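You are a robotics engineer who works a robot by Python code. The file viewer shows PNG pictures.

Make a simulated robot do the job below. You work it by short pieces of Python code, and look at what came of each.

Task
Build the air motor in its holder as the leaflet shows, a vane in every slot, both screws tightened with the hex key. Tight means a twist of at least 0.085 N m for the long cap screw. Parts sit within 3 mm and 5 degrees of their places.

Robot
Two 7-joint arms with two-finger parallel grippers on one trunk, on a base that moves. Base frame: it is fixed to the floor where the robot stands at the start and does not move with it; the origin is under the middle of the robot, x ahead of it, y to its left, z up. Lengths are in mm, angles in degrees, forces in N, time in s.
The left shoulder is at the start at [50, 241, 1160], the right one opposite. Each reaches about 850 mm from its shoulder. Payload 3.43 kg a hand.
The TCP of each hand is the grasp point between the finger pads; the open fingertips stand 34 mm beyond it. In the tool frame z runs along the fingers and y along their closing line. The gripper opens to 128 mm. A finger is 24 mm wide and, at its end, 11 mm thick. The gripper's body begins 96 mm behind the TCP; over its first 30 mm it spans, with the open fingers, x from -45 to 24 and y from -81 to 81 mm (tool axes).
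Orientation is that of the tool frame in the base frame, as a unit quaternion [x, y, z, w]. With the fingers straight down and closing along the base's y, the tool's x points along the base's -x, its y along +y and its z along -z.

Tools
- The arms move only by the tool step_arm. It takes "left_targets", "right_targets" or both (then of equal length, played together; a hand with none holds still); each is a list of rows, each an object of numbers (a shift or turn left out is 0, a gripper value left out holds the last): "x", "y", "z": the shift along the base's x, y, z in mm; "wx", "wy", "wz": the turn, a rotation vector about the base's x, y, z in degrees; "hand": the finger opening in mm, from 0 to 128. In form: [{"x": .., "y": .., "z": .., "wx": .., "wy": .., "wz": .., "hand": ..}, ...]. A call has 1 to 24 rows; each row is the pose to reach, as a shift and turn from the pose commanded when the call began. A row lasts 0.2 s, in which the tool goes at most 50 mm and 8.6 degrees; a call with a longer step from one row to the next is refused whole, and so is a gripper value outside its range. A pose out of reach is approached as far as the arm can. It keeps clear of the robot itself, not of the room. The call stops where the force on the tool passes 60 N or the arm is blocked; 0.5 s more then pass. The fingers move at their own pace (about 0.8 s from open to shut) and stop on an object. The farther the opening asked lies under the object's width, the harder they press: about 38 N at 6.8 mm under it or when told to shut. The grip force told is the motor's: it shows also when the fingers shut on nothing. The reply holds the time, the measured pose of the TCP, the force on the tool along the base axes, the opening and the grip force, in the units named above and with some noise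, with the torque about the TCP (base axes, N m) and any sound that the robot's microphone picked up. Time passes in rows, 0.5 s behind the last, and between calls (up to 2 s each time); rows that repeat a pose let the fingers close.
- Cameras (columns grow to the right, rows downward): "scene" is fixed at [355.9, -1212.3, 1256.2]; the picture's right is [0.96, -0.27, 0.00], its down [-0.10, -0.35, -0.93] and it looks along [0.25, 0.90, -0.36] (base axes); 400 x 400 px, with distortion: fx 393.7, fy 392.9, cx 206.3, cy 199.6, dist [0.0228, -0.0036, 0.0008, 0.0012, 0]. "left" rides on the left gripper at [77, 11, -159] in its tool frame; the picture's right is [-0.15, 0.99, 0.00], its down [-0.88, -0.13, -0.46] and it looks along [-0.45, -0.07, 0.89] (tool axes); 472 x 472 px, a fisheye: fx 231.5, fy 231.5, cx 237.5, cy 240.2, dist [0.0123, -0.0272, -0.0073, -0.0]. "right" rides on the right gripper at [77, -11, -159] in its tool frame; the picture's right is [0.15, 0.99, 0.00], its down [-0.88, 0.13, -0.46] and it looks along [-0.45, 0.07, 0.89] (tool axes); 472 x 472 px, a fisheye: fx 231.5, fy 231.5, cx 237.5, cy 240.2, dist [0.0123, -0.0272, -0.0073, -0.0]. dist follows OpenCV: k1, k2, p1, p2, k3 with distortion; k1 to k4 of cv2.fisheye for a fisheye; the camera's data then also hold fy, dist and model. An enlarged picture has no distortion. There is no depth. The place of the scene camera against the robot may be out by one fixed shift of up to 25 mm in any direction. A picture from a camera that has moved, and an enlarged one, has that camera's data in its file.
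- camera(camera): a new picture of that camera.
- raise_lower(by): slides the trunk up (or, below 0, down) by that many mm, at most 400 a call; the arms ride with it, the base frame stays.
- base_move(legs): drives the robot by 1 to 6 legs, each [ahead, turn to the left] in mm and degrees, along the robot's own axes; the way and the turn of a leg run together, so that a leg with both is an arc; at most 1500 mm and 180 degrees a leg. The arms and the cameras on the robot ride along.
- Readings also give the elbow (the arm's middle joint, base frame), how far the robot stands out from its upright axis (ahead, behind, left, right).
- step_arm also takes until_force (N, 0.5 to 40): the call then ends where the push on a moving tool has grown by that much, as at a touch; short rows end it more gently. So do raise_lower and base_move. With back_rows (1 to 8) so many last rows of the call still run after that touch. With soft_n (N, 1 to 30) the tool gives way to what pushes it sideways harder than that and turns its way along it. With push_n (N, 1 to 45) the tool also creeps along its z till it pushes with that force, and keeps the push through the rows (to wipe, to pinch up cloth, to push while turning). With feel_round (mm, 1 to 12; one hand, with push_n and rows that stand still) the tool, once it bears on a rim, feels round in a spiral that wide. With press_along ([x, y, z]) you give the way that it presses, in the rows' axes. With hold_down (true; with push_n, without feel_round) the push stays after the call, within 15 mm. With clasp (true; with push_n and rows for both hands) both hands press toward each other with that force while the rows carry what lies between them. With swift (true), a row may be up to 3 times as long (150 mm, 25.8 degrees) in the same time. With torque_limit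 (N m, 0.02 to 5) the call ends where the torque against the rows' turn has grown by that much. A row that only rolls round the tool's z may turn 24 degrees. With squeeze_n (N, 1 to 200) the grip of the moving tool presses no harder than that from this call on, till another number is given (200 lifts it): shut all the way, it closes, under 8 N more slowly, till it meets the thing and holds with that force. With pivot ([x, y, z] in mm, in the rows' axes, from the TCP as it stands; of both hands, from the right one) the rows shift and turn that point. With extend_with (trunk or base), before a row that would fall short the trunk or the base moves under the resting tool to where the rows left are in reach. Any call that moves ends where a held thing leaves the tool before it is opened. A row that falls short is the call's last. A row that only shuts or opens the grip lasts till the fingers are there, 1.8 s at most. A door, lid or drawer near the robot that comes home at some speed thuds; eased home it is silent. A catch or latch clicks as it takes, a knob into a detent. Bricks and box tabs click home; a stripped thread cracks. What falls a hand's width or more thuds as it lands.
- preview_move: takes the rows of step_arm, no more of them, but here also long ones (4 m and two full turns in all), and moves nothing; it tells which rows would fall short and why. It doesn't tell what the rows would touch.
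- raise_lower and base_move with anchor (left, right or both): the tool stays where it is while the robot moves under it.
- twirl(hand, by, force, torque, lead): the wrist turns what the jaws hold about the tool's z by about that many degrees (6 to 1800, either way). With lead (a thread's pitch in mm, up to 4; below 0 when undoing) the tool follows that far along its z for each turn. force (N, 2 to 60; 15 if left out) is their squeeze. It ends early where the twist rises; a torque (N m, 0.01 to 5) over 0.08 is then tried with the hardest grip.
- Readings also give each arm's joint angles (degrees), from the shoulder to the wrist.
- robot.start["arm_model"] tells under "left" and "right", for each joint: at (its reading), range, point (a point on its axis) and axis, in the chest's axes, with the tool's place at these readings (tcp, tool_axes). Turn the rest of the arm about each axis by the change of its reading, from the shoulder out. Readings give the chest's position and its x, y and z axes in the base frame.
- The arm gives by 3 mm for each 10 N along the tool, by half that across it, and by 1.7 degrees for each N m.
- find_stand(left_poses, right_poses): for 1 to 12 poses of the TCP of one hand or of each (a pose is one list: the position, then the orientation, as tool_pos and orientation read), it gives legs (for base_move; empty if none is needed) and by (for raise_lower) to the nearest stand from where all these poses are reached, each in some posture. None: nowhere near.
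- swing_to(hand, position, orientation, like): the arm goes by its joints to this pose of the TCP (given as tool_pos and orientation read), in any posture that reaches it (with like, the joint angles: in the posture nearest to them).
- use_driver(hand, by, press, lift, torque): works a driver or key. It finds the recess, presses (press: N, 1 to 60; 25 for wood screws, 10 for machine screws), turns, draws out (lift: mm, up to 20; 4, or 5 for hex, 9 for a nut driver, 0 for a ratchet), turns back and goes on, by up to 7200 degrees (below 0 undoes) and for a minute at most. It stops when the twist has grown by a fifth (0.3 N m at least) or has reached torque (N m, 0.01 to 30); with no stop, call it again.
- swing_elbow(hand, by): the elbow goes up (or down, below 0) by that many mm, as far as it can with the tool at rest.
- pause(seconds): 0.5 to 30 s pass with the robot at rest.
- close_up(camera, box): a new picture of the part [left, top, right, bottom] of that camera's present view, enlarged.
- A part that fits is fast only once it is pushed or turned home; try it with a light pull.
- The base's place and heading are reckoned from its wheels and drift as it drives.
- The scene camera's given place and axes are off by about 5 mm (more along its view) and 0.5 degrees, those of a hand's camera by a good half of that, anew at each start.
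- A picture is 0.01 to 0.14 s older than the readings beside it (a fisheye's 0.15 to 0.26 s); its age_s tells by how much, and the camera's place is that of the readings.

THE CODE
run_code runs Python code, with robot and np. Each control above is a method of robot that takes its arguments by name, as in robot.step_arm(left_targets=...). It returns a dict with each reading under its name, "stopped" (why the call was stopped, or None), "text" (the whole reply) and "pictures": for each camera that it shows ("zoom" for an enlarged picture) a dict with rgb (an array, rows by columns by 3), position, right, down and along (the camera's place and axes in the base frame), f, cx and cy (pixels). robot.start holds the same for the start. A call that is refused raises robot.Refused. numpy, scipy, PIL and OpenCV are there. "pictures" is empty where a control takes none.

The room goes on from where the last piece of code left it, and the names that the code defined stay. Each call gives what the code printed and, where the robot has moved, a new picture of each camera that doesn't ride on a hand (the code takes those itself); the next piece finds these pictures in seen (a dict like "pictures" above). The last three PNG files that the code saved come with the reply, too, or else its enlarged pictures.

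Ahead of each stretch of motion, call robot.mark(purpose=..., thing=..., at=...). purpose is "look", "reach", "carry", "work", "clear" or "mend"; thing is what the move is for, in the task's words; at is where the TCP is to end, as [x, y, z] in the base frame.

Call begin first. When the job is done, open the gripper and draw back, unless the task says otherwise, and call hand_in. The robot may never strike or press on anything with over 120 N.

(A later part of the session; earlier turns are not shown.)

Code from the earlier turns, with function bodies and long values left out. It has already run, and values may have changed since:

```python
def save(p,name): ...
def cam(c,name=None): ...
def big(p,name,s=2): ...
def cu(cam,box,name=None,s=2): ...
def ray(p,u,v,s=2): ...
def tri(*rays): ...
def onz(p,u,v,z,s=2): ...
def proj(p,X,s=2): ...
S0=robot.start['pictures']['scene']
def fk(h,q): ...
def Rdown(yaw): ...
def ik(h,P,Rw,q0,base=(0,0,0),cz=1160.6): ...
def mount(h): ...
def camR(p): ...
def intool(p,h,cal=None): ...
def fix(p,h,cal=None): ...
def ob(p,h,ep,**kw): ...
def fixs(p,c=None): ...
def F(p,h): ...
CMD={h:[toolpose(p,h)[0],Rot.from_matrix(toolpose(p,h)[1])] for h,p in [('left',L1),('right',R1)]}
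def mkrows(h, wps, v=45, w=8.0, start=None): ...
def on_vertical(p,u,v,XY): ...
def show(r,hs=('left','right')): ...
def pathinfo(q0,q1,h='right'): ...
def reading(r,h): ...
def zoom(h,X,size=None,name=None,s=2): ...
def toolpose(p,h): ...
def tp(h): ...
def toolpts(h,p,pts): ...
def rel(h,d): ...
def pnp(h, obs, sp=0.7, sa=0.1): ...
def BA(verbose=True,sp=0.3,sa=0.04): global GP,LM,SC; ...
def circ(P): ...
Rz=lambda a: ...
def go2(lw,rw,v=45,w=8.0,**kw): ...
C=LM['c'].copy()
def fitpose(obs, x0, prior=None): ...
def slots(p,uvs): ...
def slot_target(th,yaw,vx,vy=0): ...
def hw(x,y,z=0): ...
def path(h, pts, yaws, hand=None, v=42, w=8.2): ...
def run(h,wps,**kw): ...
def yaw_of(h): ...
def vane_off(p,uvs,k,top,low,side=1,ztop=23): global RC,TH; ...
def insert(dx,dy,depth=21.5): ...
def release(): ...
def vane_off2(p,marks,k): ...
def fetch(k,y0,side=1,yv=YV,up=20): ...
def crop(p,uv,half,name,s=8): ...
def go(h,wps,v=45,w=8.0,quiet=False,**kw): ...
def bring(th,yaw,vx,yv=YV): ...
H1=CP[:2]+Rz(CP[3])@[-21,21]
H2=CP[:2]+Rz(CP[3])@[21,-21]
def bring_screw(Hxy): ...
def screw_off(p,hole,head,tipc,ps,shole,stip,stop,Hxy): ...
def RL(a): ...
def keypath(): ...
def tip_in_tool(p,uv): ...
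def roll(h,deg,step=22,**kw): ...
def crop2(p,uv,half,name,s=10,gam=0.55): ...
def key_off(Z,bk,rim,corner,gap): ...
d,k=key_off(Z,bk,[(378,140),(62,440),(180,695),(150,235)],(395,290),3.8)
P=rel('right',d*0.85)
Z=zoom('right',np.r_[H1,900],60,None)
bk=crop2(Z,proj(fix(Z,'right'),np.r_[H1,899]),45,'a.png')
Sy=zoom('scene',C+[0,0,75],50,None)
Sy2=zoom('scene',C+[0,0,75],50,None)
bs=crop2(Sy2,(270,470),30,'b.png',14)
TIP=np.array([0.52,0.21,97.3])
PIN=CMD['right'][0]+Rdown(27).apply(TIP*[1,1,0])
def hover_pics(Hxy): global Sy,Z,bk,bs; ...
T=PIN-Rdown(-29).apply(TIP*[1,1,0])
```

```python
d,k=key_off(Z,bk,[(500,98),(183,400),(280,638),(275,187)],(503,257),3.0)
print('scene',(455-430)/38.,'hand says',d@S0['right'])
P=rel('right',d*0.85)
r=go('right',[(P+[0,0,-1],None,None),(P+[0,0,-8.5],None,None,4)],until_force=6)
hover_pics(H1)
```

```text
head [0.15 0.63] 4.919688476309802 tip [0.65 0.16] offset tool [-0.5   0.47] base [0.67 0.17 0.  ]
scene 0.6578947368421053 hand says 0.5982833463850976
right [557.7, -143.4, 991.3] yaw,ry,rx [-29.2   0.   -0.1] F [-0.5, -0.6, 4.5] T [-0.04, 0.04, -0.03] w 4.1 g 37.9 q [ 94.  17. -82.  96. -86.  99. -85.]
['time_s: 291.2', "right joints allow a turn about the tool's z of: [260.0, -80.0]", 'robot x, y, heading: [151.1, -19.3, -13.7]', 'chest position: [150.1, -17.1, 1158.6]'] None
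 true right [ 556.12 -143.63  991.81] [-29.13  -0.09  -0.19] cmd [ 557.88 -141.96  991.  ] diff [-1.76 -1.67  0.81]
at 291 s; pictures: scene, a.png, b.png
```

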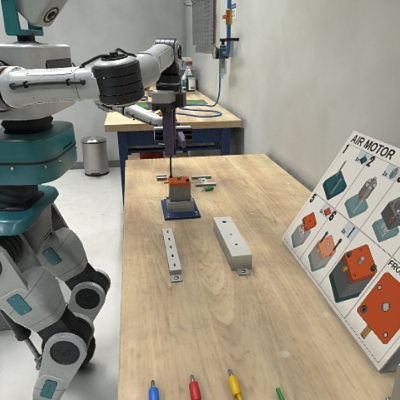

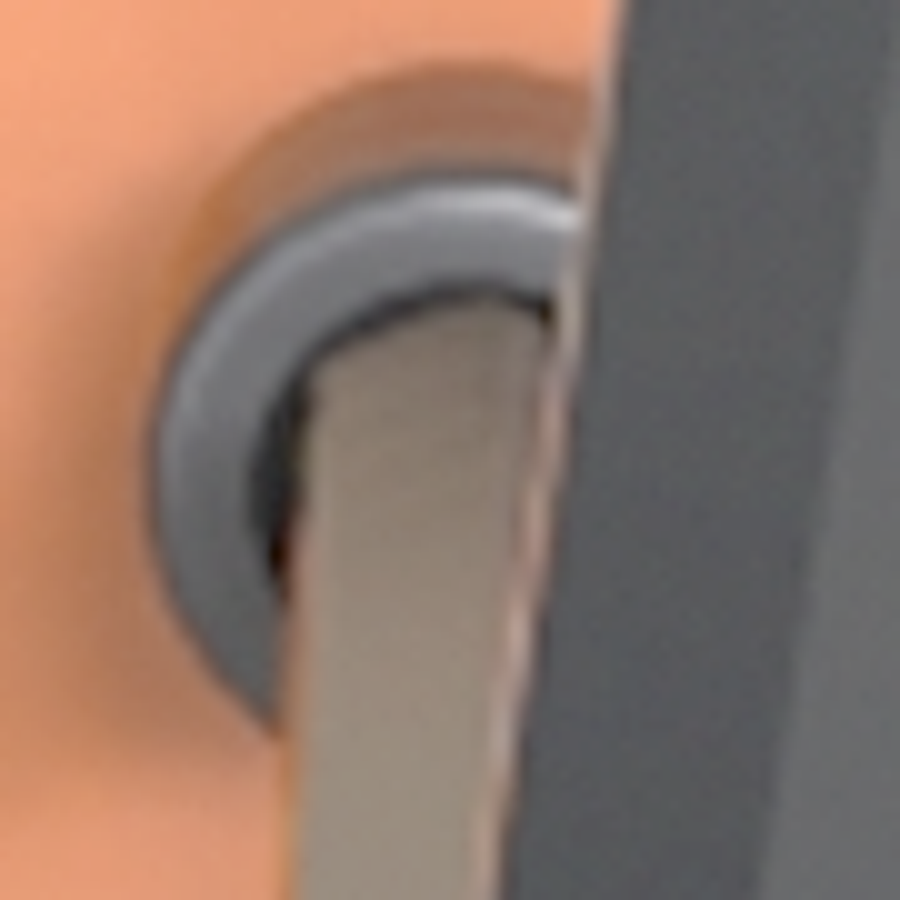

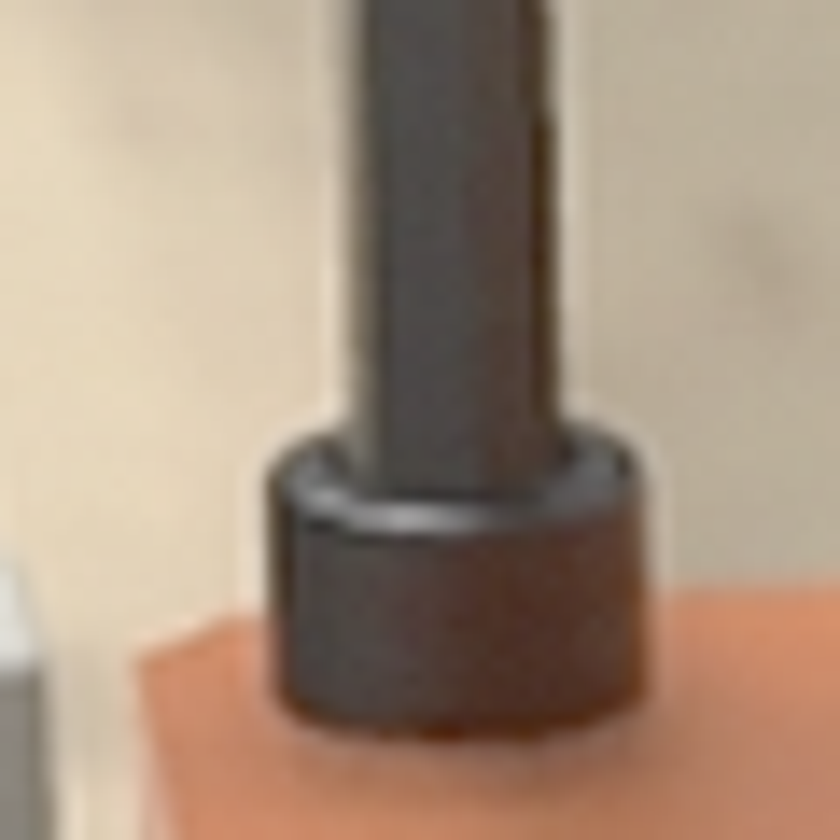

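```python
r=roll('right',96,step=4,torque_limit=0.09)
if not r['stopped']: r=roll('right',96,step=4,torque_limit=0.09)
hover_pics(H1)
```

```text
right [556.4, -143.5, 990.2] yaw,ry,rx [-125.2   -0.1    0.1] F [-0.5, -0.7, 6.1] T [-0.13, 0.03, -0.01] w 4.1 g 38.4 q [ 95.  17. -84.  96. -84.  97.  11.]
['time_s: 296.4', "right joints allow a turn about the tool's z of: [160.0, -180.0]", 'robot x, y, heading: [151.1, -19.3, -13.7]', 'chest position: [150.0, -17.3, 1158.6]'] None
right [556.7, -143.8, 991.5] yaw,ry,rx [139.4  -0.    0.4] F [-3.0, -0.2, 3.0] T [-0.03, 0.16, 0.06] w 4.2 g 37.2 q [ 99.  18. -88.  96. -81.  93. 106.]
['time_s: 301.6', "right joints allow a turn about the tool's z of: [100.0, -270.0]", 'robot x, y, heading: [151.1, -19.3, -13.7]', 'chest position: [149.4, -18.4, 1157.0]'] None
 true right [ 556.48 -143.8   991.63] [139.21   0.08   0.34] cmd [ 557.88 -141.96  991.  ] diff [-1.4  -1.84  0.63]
at 302 s; pictures: scene, a.png, b.png
```

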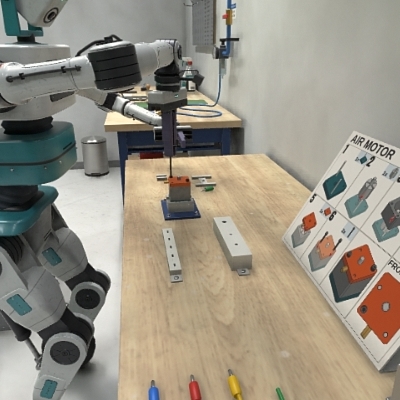

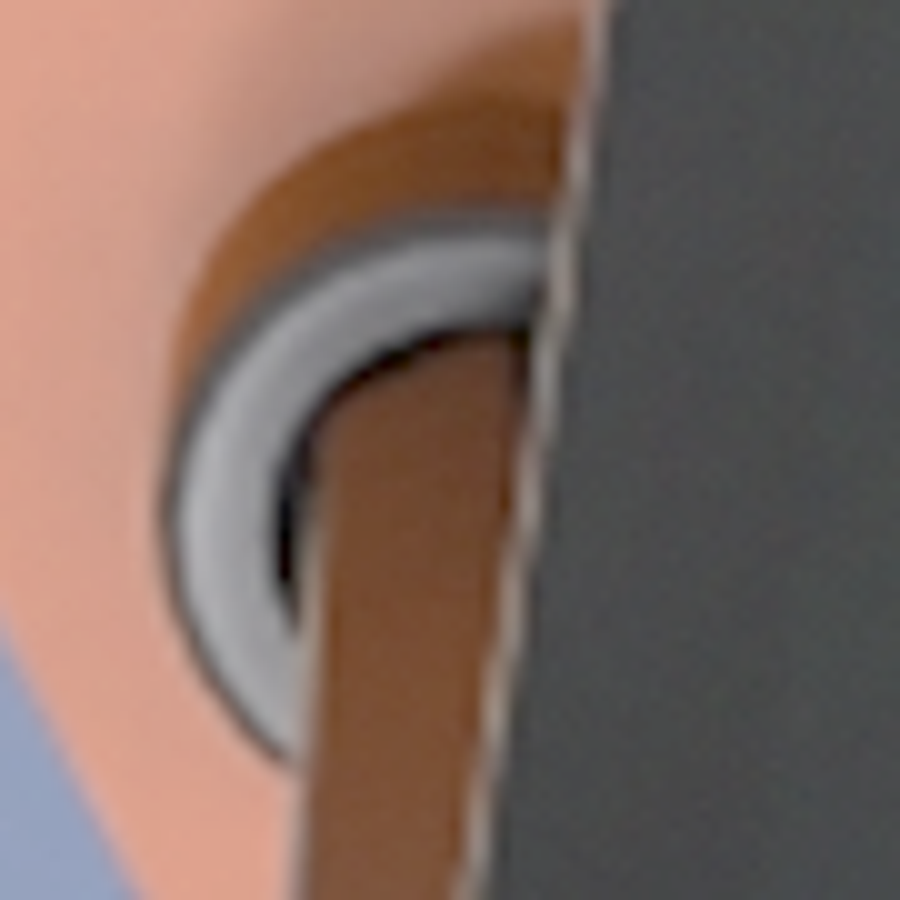

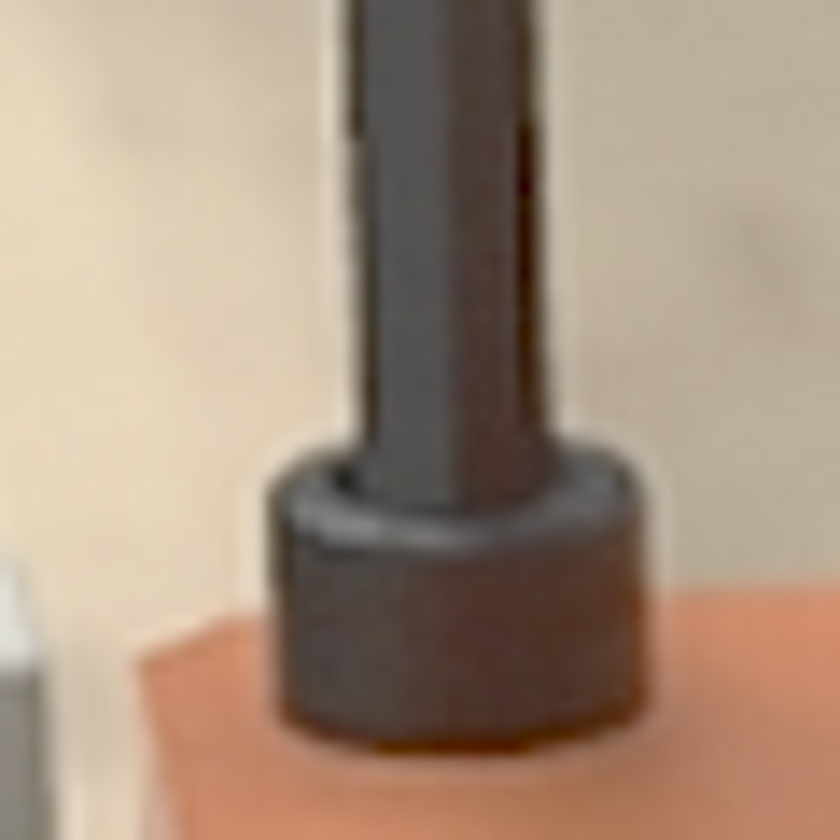

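```python
r=roll('right',48,step=2,torque_limit=0.08)
print(r['text'].split('right_tool_pos')[1])
```

```text
right [556.7, -143.6, 991.5] yaw,ry,rx [128.   -0.1   0.1] F [-0.8, 0.4, 0.8] T [-0.01, 0.0, 0.05] w 4.2 g 38.1 q [100.  18. -89.  96. -80.  93. 117.]
['time_s: 304.5', "right joints allow a turn about the tool's z of: [90.0, -290.0]", 'robot x, y, heading: [151.1, -19.3, -13.7]', 'chest position: [149.8, -18.4, 1156.9]', 'stopped in row 6 (right hand): the torque grew by the amount asked; the commanded pose is now the measured one'] stopped in row 6 (right hand): the torque grew by the amount asked; the commanded pose is now the measured one
: [556.7, -143.6, 991.5]
right_orientation: [0.899, -0.438, 0.0, -0.001]
right_ft_force: [-0.8, 0.4, 0.8]
right_ft_torque: [-0.01, 0.0, 0.05]
right_grip_width: 4.2
right_grasp_force: 38.1
right_joint angles: [99.7, 17.5, -88.9, 96.0, -80.4, 92.9, 116.9]
right_elbow: [411.4, -408.0, 1209.3]
right joints allow a turn about the tool's z of: [90.0, -290.0]
trunk travel left (down, up): [-328.0, 73.0]
robot x, y, heading: [151.1, -19.3, -13.7]
stands out: [516.0, 280.0, 580.0, 368.0]
chest position: [149.8, -18.4, 1156.9]
chest axes: [[0.9713, -0.2379, 0.0], [0.2379, 0.9713, 0.0], [0.0, 0.0, 1.0]]
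stopped in row 6 (right hand): the torque grew by the amount asked; the commanded pose is now the measured one
at 304 s; pictures: scene
```

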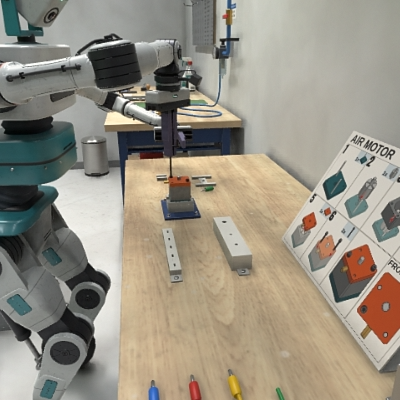

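```python
CMD['right'][0]=np.array(r['right_tool_pos'],float)
r=roll('right',4,step=2,still=1,torque_limit=0.22)
```

```text
right [556.6, -143.6, 991.5] yaw,ry,rx [124.3  -0.2   0. ] F [0.3, 0.4, 0.5] T [-0.03, 0.01, 0.13] w 4.2 g 37.9 q [100.  18. -89.  96. -80.  93. 121.]
['time_s: 305.1', "right joints allow a turn about the tool's z of: [50.0, -290.0]", 'robot x, y, heading: [151.1, -19.3, -13.7]', 'chest position: [149.8, -18.4, 1157.0]'] None
at 305 s; pictures: scene
```

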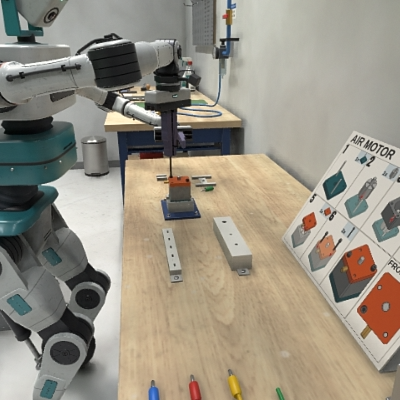

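```python
r=roll('right',4,step=2,still=1,torque_limit=0.12)
```

```text
right [556.6, -143.5, 991.5] yaw,ry,rx [120.3  -0.1  -0.1] F [0.0, 0.2, 0.4] T [0.0, 0.0, 0.16] w 4.2 g 38.6 q [100.  18. -89.  96. -80.  93. 125.]
['time_s: 305.8', "right joints allow a turn about the tool's z of: [50.0, -290.0]", 'robot x, y, heading: [151.1, -19.3, -13.7]', 'chest position: [149.8, -18.4, 1157.0]'] None
at 306 s; pictures: scene
```

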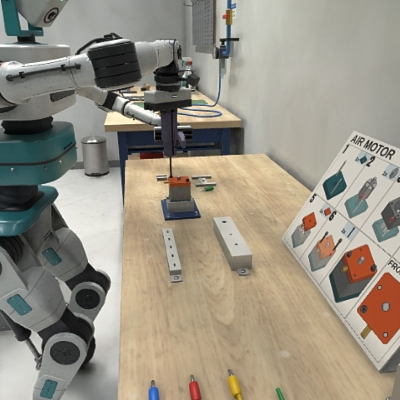

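```python
print(on_vertical(fixs(Sy),534.5,528,H2),on_vertical(fixs(Sy),271,476,H1))
P=CMD['right'][0].copy(); y=yaw_of('right'); T=np.array([594.9,-189.3,999.5])
robot.mark(purpose="carry",thing="hex key",at=T.tolist())
r=go('right',[(P,Rdown(y+3),None),(P+[0,0,6],None,None),(P+[3,-3,16],Rdown(y+8),None),((P+T)/2+[0,0,12],Rdown(y+16),None),(T+[-1,1,7],Rdown(y+24),None),(T,Rdown(y+32),None)],quiet=True)
r=roll('right',-(24+360-(y+32)),still=2)
hover_pics(H2)
```

```text
[ 593.74 -188.45  898.61] [ 555.99 -143.03  897.24]
right [594.5, -189.6, 998.2] yaw,ry,rx [24.   0.2 -0.2] F [-0.4, 0.2, 0.5] T [-0.02, -0.03, -0.03] w 4.2 g 38.4 q [  93.   20.  -80.   88.  -87.  101. -149.]
['time_s: 310.3', "right joints allow a turn about the tool's z of: [320.0, -20.0]", 'robot x, y, heading: [151.1, -19.3, -13.7]', 'chest position: [149.9, -18.3, 1157.0]'] None
 true right [ 594.36 -190.19  998.98] [23.84 -0.05 -0.11] cmd [ 594.9 -189.3  999.5] diff [-0.54 -0.89 -0.52]
at 310 s; pictures: scene, a.png, b.png
```

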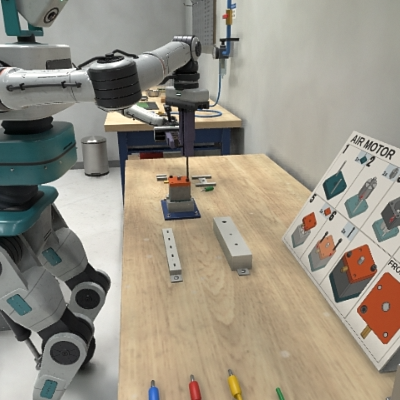

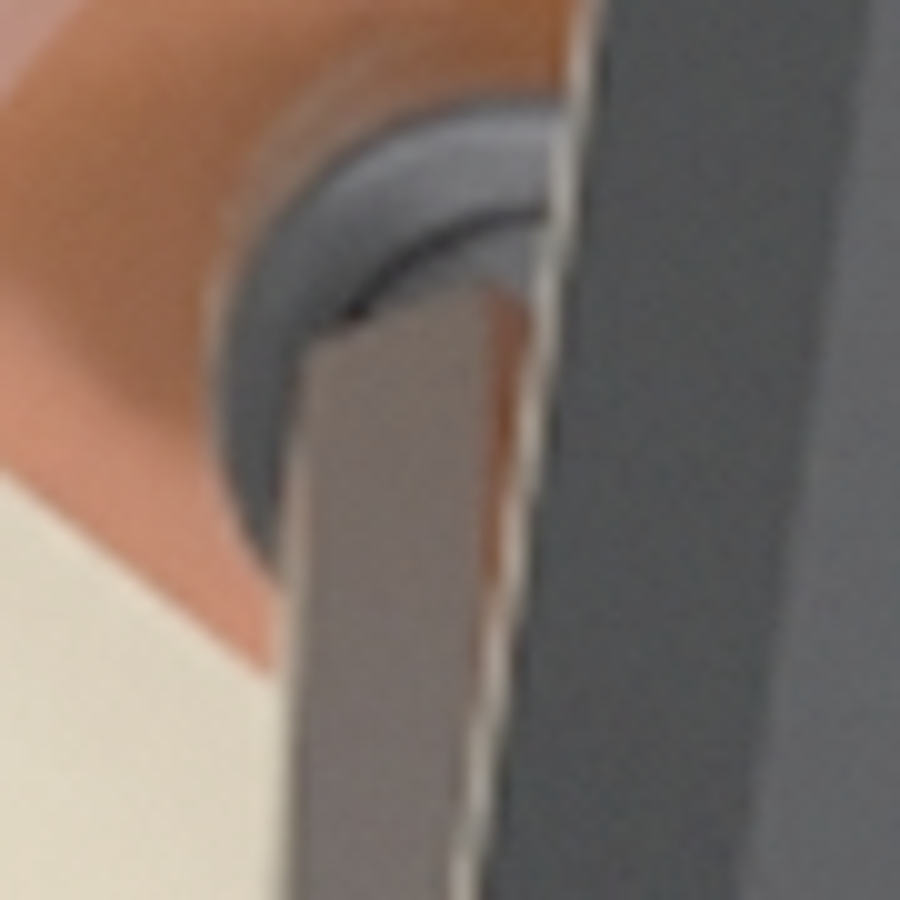

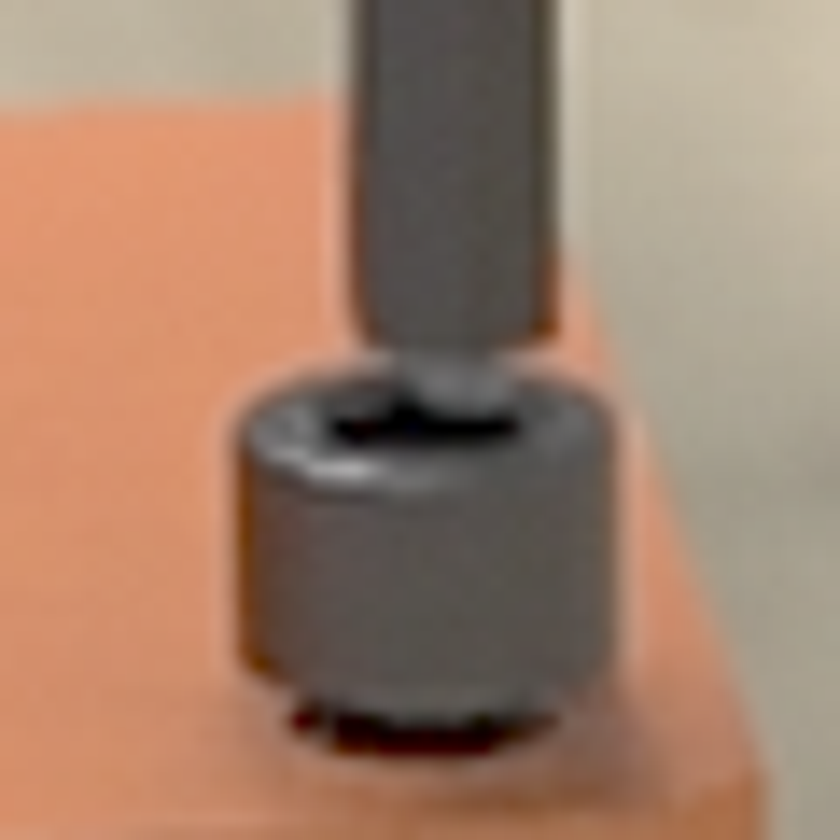

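```python
d,k=key_off(Z,bk,[(530,92),(213,390),(278,585),(305,182)],(493,283),2.7)
print('scene',(427-458)/39.,'hand says',d@S0['right'])
d=d+S0['right']*0.5*((427-458)/39.-d@S0['right'])
P=rel('right',d*0.9)
r=go('right',[(P+[0,0,-0.8],None,None),(P+[0,0,-8.0],None,None,4)],until_force=6)
hover_pics(H2); big(Sy,'c.png')
```

```text
head [0.55 0.96] 4.791012660551232 tip [0.3  0.06] offset tool [0.25 0.9 ] base [-0.6   0.72  0.  ]
scene -0.7948717948717948 hand says -0.7685648354730579
right [594.2, -188.0, 996.6] yaw,ry,rx [24.3 -0.3 -0.2] F [0.2, -1.5, -0.2] T [0.01, 0.02, 0.0] w 4.2 g 38.3 q [  93.   20.  -80.   88.  -88.  101. -149.]
['time_s: 311.8', "right joints allow a turn about the tool's z of: [320.0, -20.0]", 'robot x, y, heading: [151.1, -19.3, -13.7]', 'chest position: [149.8, -18.4, 1156.9]', "stopped in row 5 (right hand): the force on the tool changed by as much as was asked; the commanded pose now lies on the row's line, as far along as the tool got"] stopped in row 5 (right hand): the force on the tool changed by as much as was asked; the commanded pose now lies on the row's line, as far along as the tool got
 true right [ 594.05 -188.85  996.36] [24.18 -0.2  -0.09] cmd [ 594.35 -188.65  996.6 ] diff [-0.31 -0.2  -0.24]
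at 312 s; pictures: scene, a.png, b.png, c.png
```

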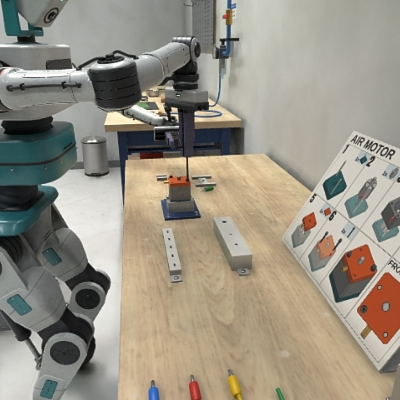

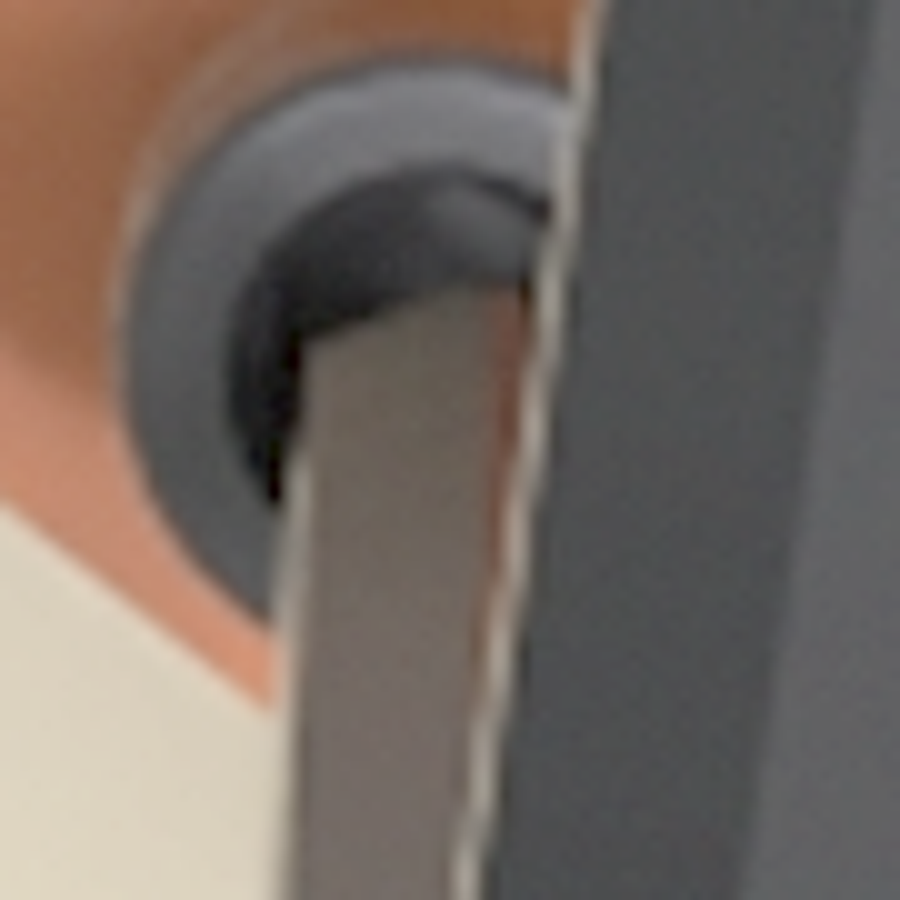

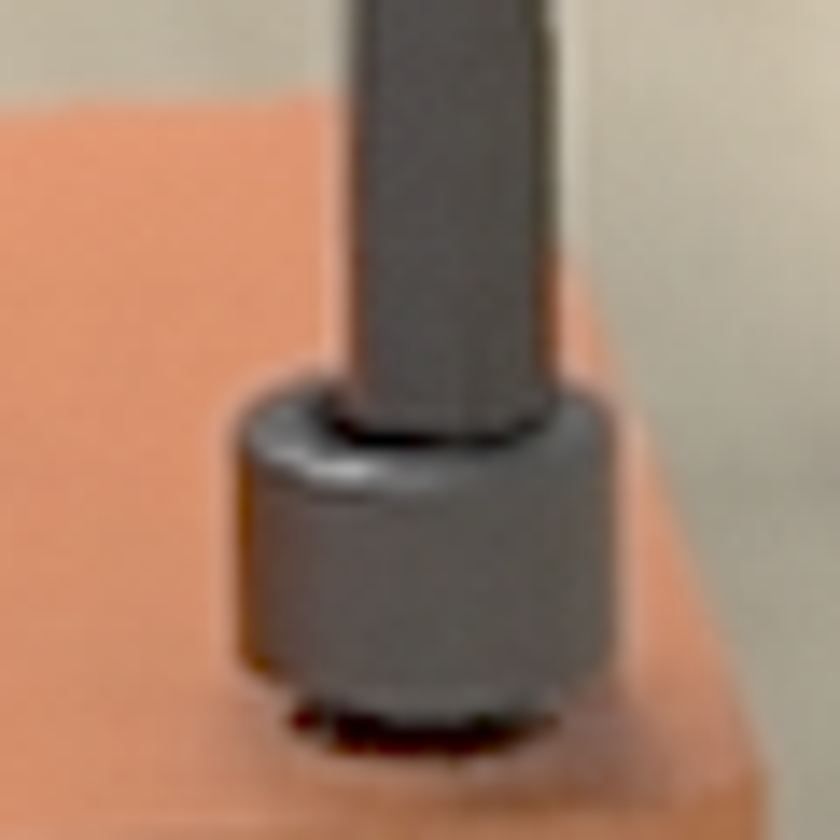

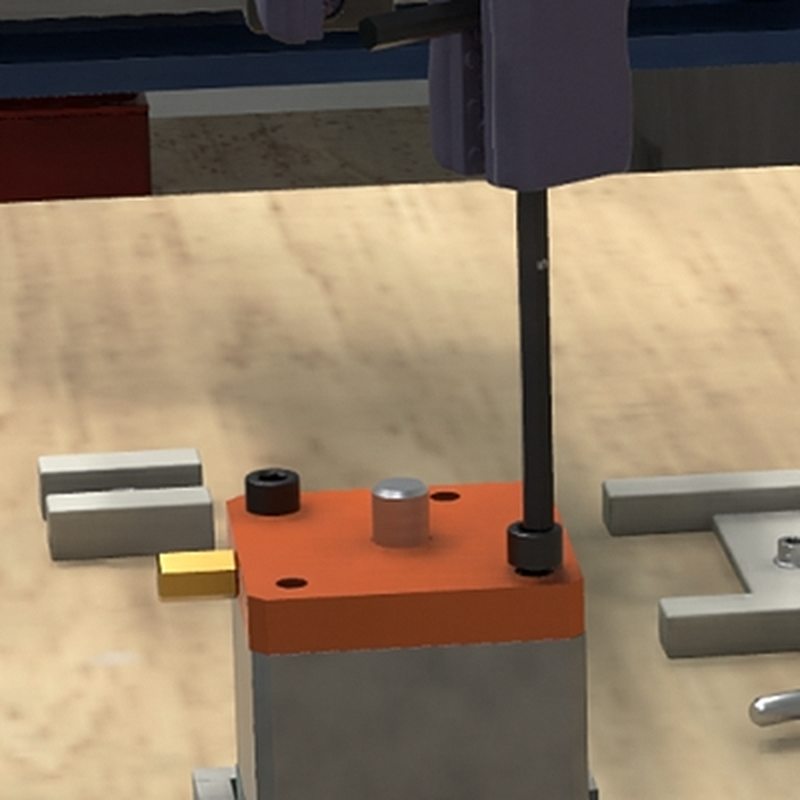

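```python
d,k=key_off(Z,bk,[(440,50),(122,350),(272,628),(205,150)],(493,283),0.0)
print('scene',(427-455)/39.,'hand says',d@S0['right'])
P=rel('right',d*0.9)
robot.mark(purpose="work",thing="screw",at=[P[0],P[1],991.5])
r=go('right',[(P,None,None),(P+[0,0,-5.3],None,None,3)],until_force=7)
hover_pics(H2)
```

```text
head [ 1.68 -0.52] 4.821238444596084 tip [0.3  0.06] offset tool [ 1.38 -0.58] base [-1.03 -1.1   0.  ]
scene -0.717948717948718 hand says -0.6910720852992925
right [592.7, -188.8, 994.6] yaw,ry,rx [24.3 -0.4 -0.2] F [0.3, -0.5, 2.9] T [0.01, -0.02, -0.02] w 4.2 g 37.7 q [  93.   20.  -81.   89.  -88.  100. -149.]
['time_s: 312.9', "right joints allow a turn about the tool's z of: [320.0, -20.0]", 'robot x, y, heading: [151.1, -19.3, -13.7]', 'chest position: [149.6, -18.4, 1157.0]'] None
 true right [ 592.78 -190.59  993.8 ] [24.18 -0.5  -0.1 ] cmd [ 593.43 -189.64  991.3 ] diff [-0.64 -0.95  2.5 ]
at 313 s; pictures: scene, a.png, b.png
```

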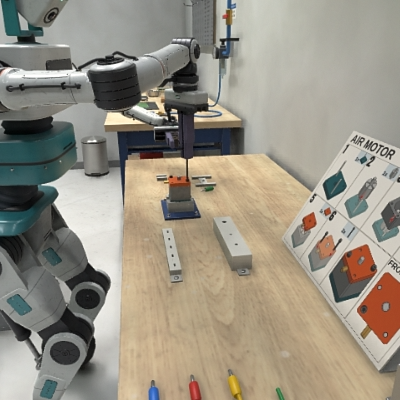

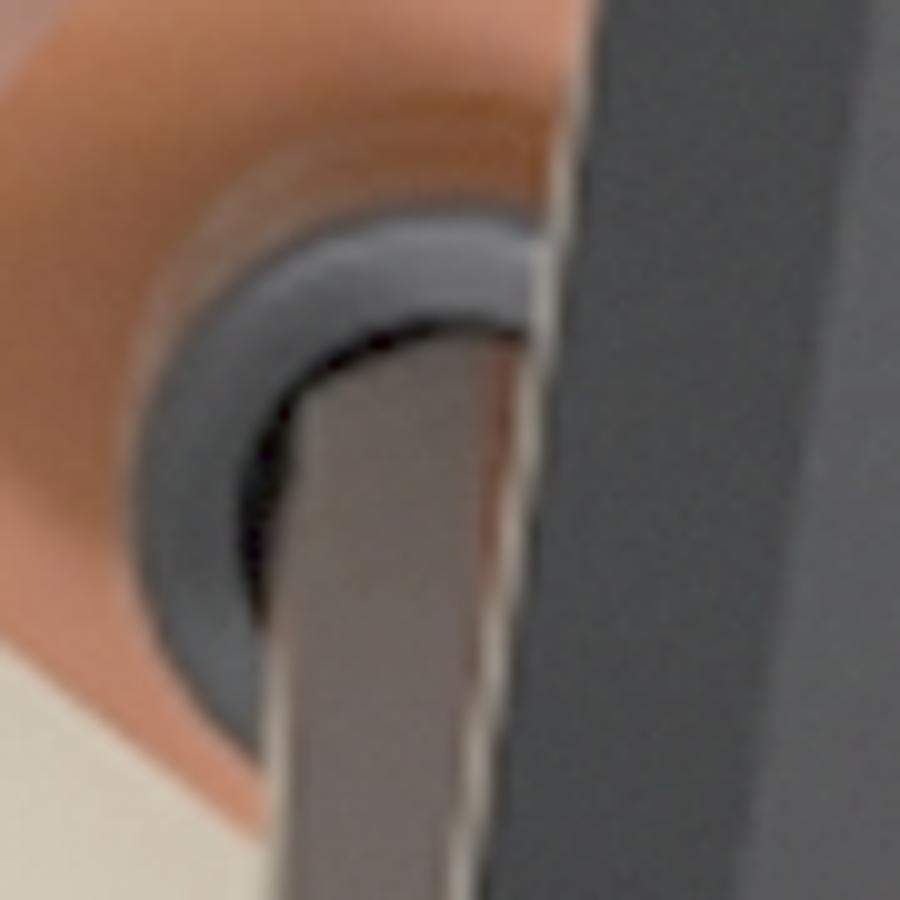

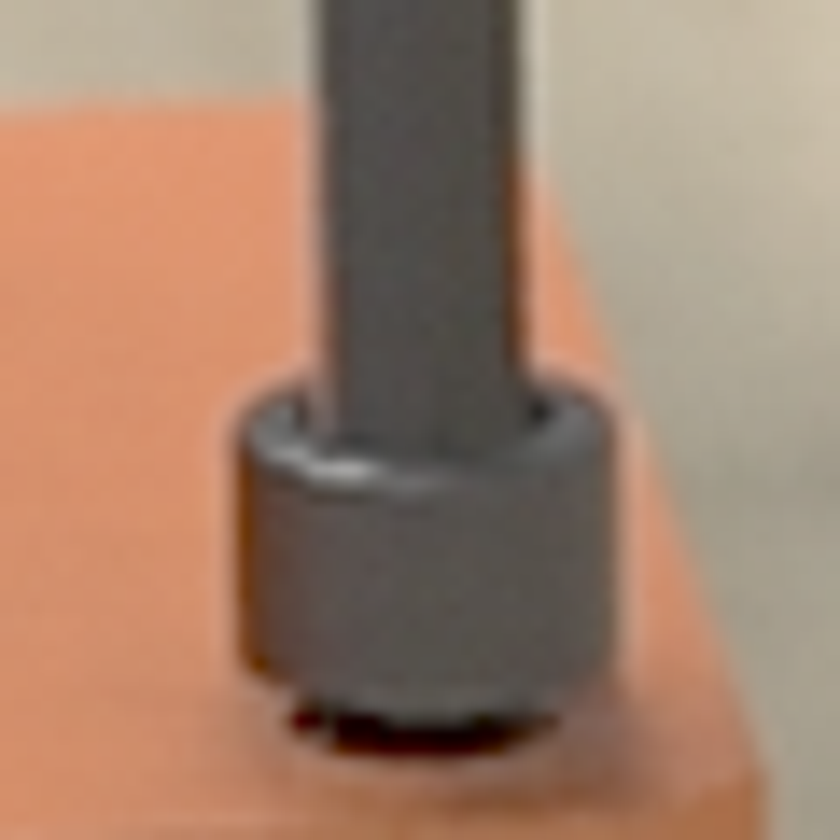

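```python
r=roll('right',300,step=12.5,torque_limit=0.1)
Sy2=zoom('scene',C+[0,0,75],50,None); crop2(Sy2,proj(fixs(Sy2),np.r_[H2,898.5]),30,'c.png',14)
if not r['stopped']:
    P=CMD['right'][0].copy()
    r=go('right',[(P+[0,0,6],None,None),(P+[0,0,7],None,None)],quiet=True)
    r=roll('right',-303,still=2)
    hover_pics(H2)
```

```text
right [594.5, -188.8, 992.6] yaw,ry,rx [83.7 -0.2 -0.2] F [0.7, 0.5, 2.3] T [-0.09, -0.06, -0.01] w 4.1 g 37.8 q [ 97.  20. -86.  89. -84.  96. 152.]
['time_s: 318.2', "right joints allow a turn about the tool's z of: [20.0, -320.0]", 'robot x, y, heading: [151.1, -19.3, -13.7]', 'chest position: [150.9, -17.1, 1156.3]'] None
right [593.1, -188.8, 997.9] yaw,ry,rx [27.1 -0.2  0.3] F [0.1, -0.4, 0.2] T [-0.02, -0.01, 0.02] w 4.1 g 38.2 q [  92.   20.  -79.   89.  -88.  102. -152.]
['time_s: 322.2', "right joints allow a turn about the tool's z of: [320.0, -20.0]", 'robot x, y, heading: [151.1, -19.3, -13.7]', 'chest position: [151.2, -17.1, 1156.3]'] None
 true right [ 593.28 -190.04  998.94] [27.11 -0.11  0.28] cmd [ 593.43 -189.64  998.3 ] diff [-0.15 -0.4   0.64]
at 322 s; pictures: scene, c.png, a.png, b.png
```

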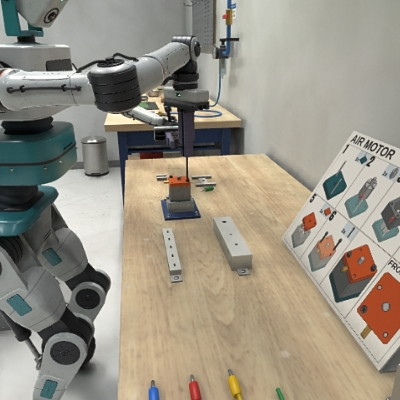

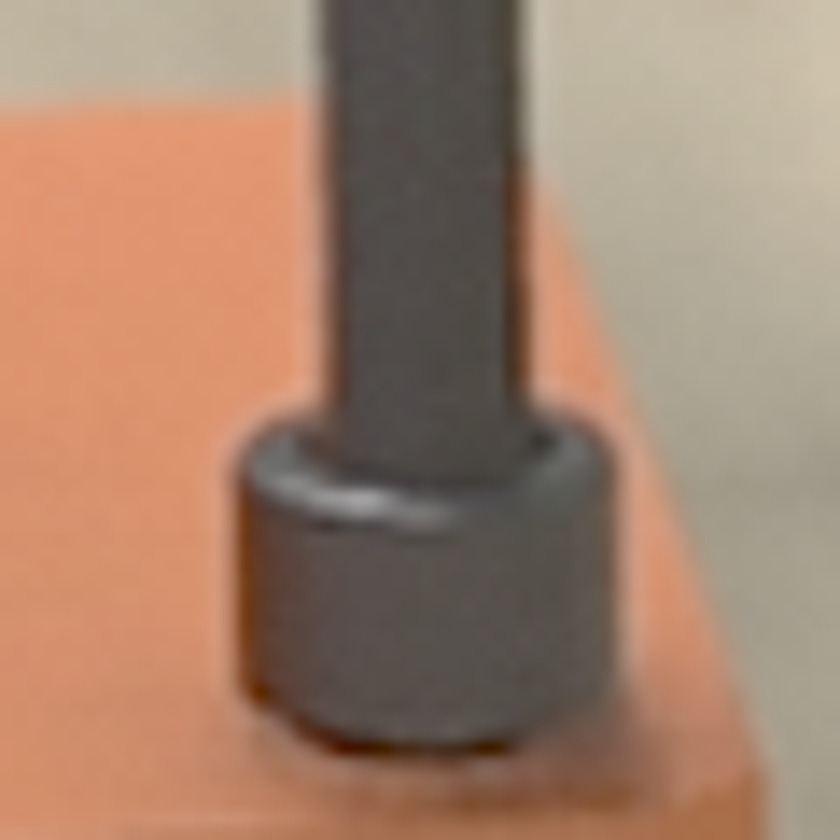

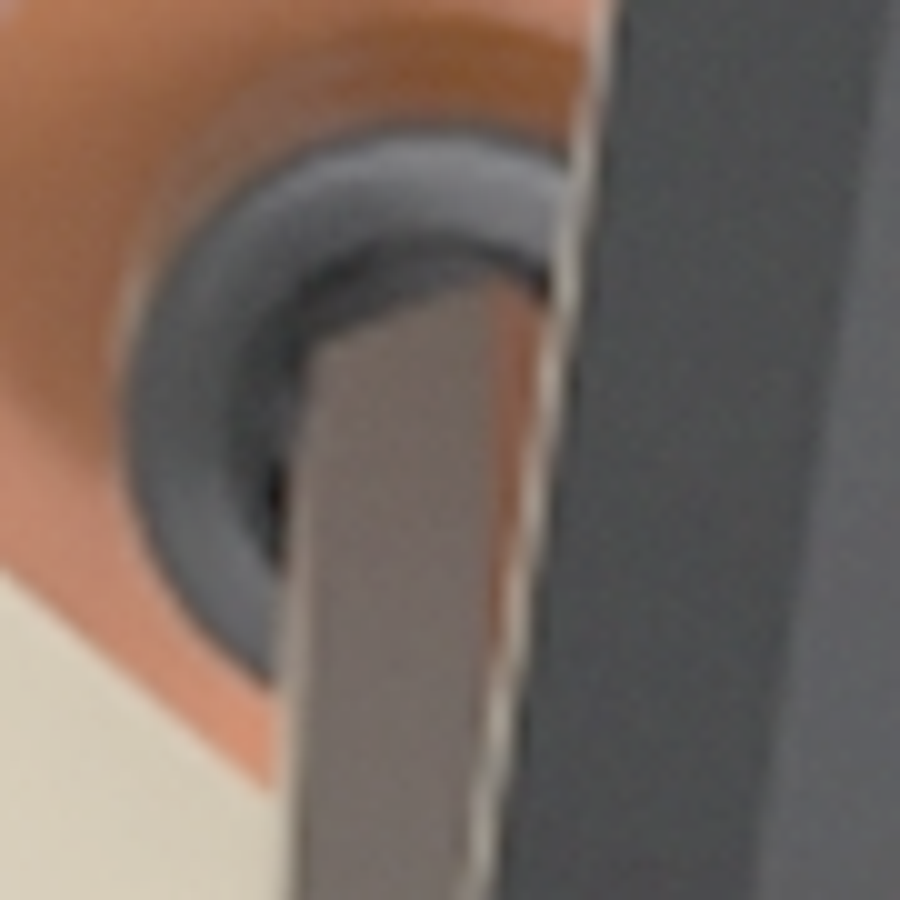

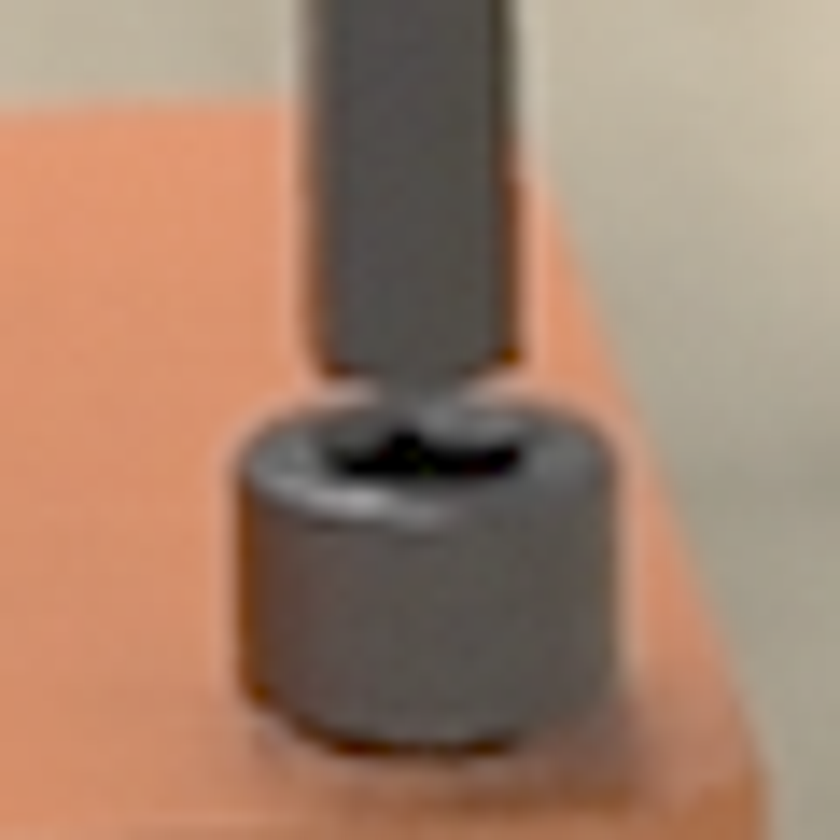

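```python
d,k=key_off(Z,bk,[(435,112),(118,410),(275,693),(205,208)],(497,277),2.7)
print('scene',(427-418)/39.,'hand says',d@S0['right'])
P=rel('right',d*0.8)
r=go('right',[(P+[0,0,-0.8],None,None),(P+[0,0,-8.0],None,None,4)],until_force=7)
hover_pics(H2)
```

```text
head [-0.05 -0.35] 4.881234889933376 tip [0.4  0.11] offset tool [-0.45 -0.46] base [ 0.61 -0.21  0.  ]
scene 0.23076923076923078 hand says 0.6406916798097285
right [593.7, -189.3, 992.5] yaw,ry,rx [27.  -0.2  0.2] F [0.6, -0.2, 3.2] T [-0.05, -0.01, 0.03] w 4.1 g 37.7 q [  92.   20.  -79.   89.  -89.  101. -152.]
['time_s: 323.4', "right joints allow a turn about the tool's z of: [320.0, -20.0]", 'robot x, y, heading: [151.1, -19.3, -13.7]', 'chest position: [150.9, -17.0, 1156.4]'] None
 true right [ 592.91 -191.28  991.67] [26.85 -0.26  0.23] cmd [ 593.91 -189.8   990.3 ] diff [-1.   -1.47  1.37]
at 323 s; pictures: scene, a.png, b.png
```

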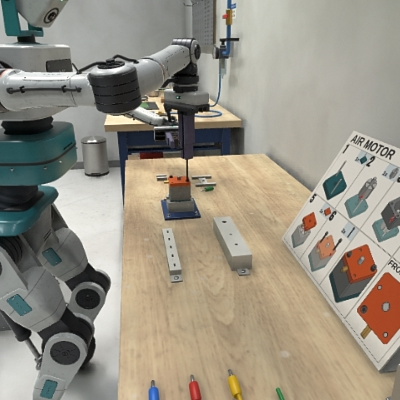

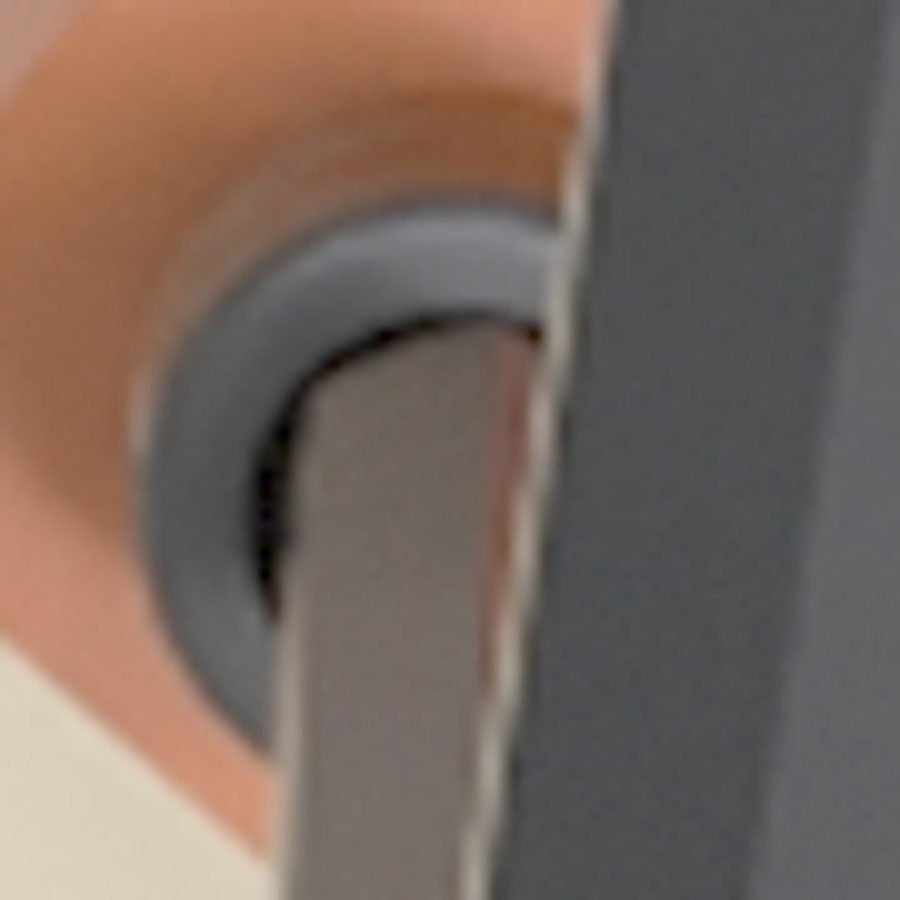

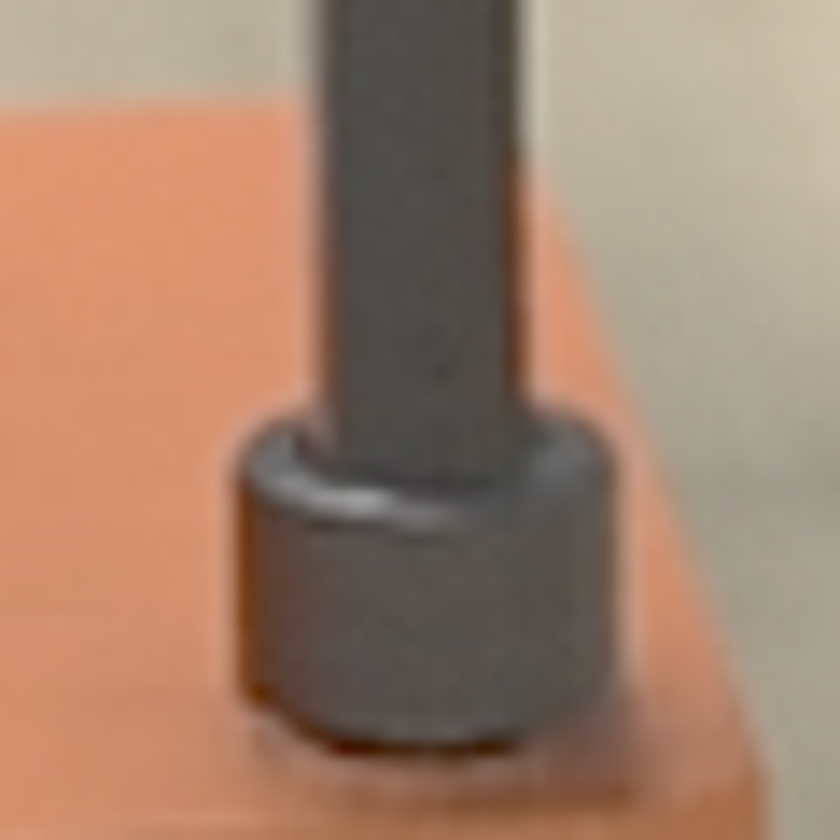

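```python
r=roll('right',150,step=10,torque_limit=0.08)
if not r['stopped']: r=roll('right',96,step=4,torque_limit=0.09)
if not r['stopped'] and r['right_ft_torque'][2]<0.06: r=roll('right',68,step=4,torque_limit=0.08)
hover_pics(H2)
```

```text
right [594.1, -188.9, 992.0] yaw,ry,rx [-122.9    0.2   -0.1] F [-0.9, 0.0, 4.9] T [-0.06, 0.02, 0.01] w 4.1 g 38.0 q [ 92.  20. -81.  88. -88. 100.  -2.]
['time_s: 326.8', "right joints allow a turn about the tool's z of: [170.0, -170.0]", 'robot x, y, heading: [151.1, -19.3, -13.7]', 'chest position: [148.5, -18.2, 1159.8]'] None
right [594.2, -189.7, 991.9] yaw,ry,rx [141.2  -0.1   0.1] F [-0.2, 1.6, 5.2] T [0.01, -0.02, 0.03] w 4.1 g 38.1 q [ 94.  20. -83.  89. -86.  98.  94.]
['time_s: 332.3', "right joints allow a turn about the tool's z of: [80.0, -260.0]", 'robot x, y, heading: [151.1, -19.3, -13.7]', 'chest position: [150.3, -18.1, 1156.9]'] None
right [594.3, -190.1, 991.7] yaw,ry,rx [73.2 -0.2  0.1] F [0.3, 0.2, 2.5] T [-0.01, -0.03, -0.01] w 4.1 g 37.7 q [ 95.  21. -84.  89. -85.  97. 162.]
['time_s: 336.0', "right joints allow a turn about the tool's z of: [10.0, -330.0]", 'robot x, y, heading: [151.1, -19.3, -13.7]', 'chest position: [150.3, -18.1, 1156.9]'] None
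 true right [ 593.1  -190.01  990.14] [73.08 -0.12  0.23] cmd [ 593.91 -189.8   990.3 ] diff [-0.81 -0.2  -0.16]
at 336 s; pictures: scene, a.png, b.png
```

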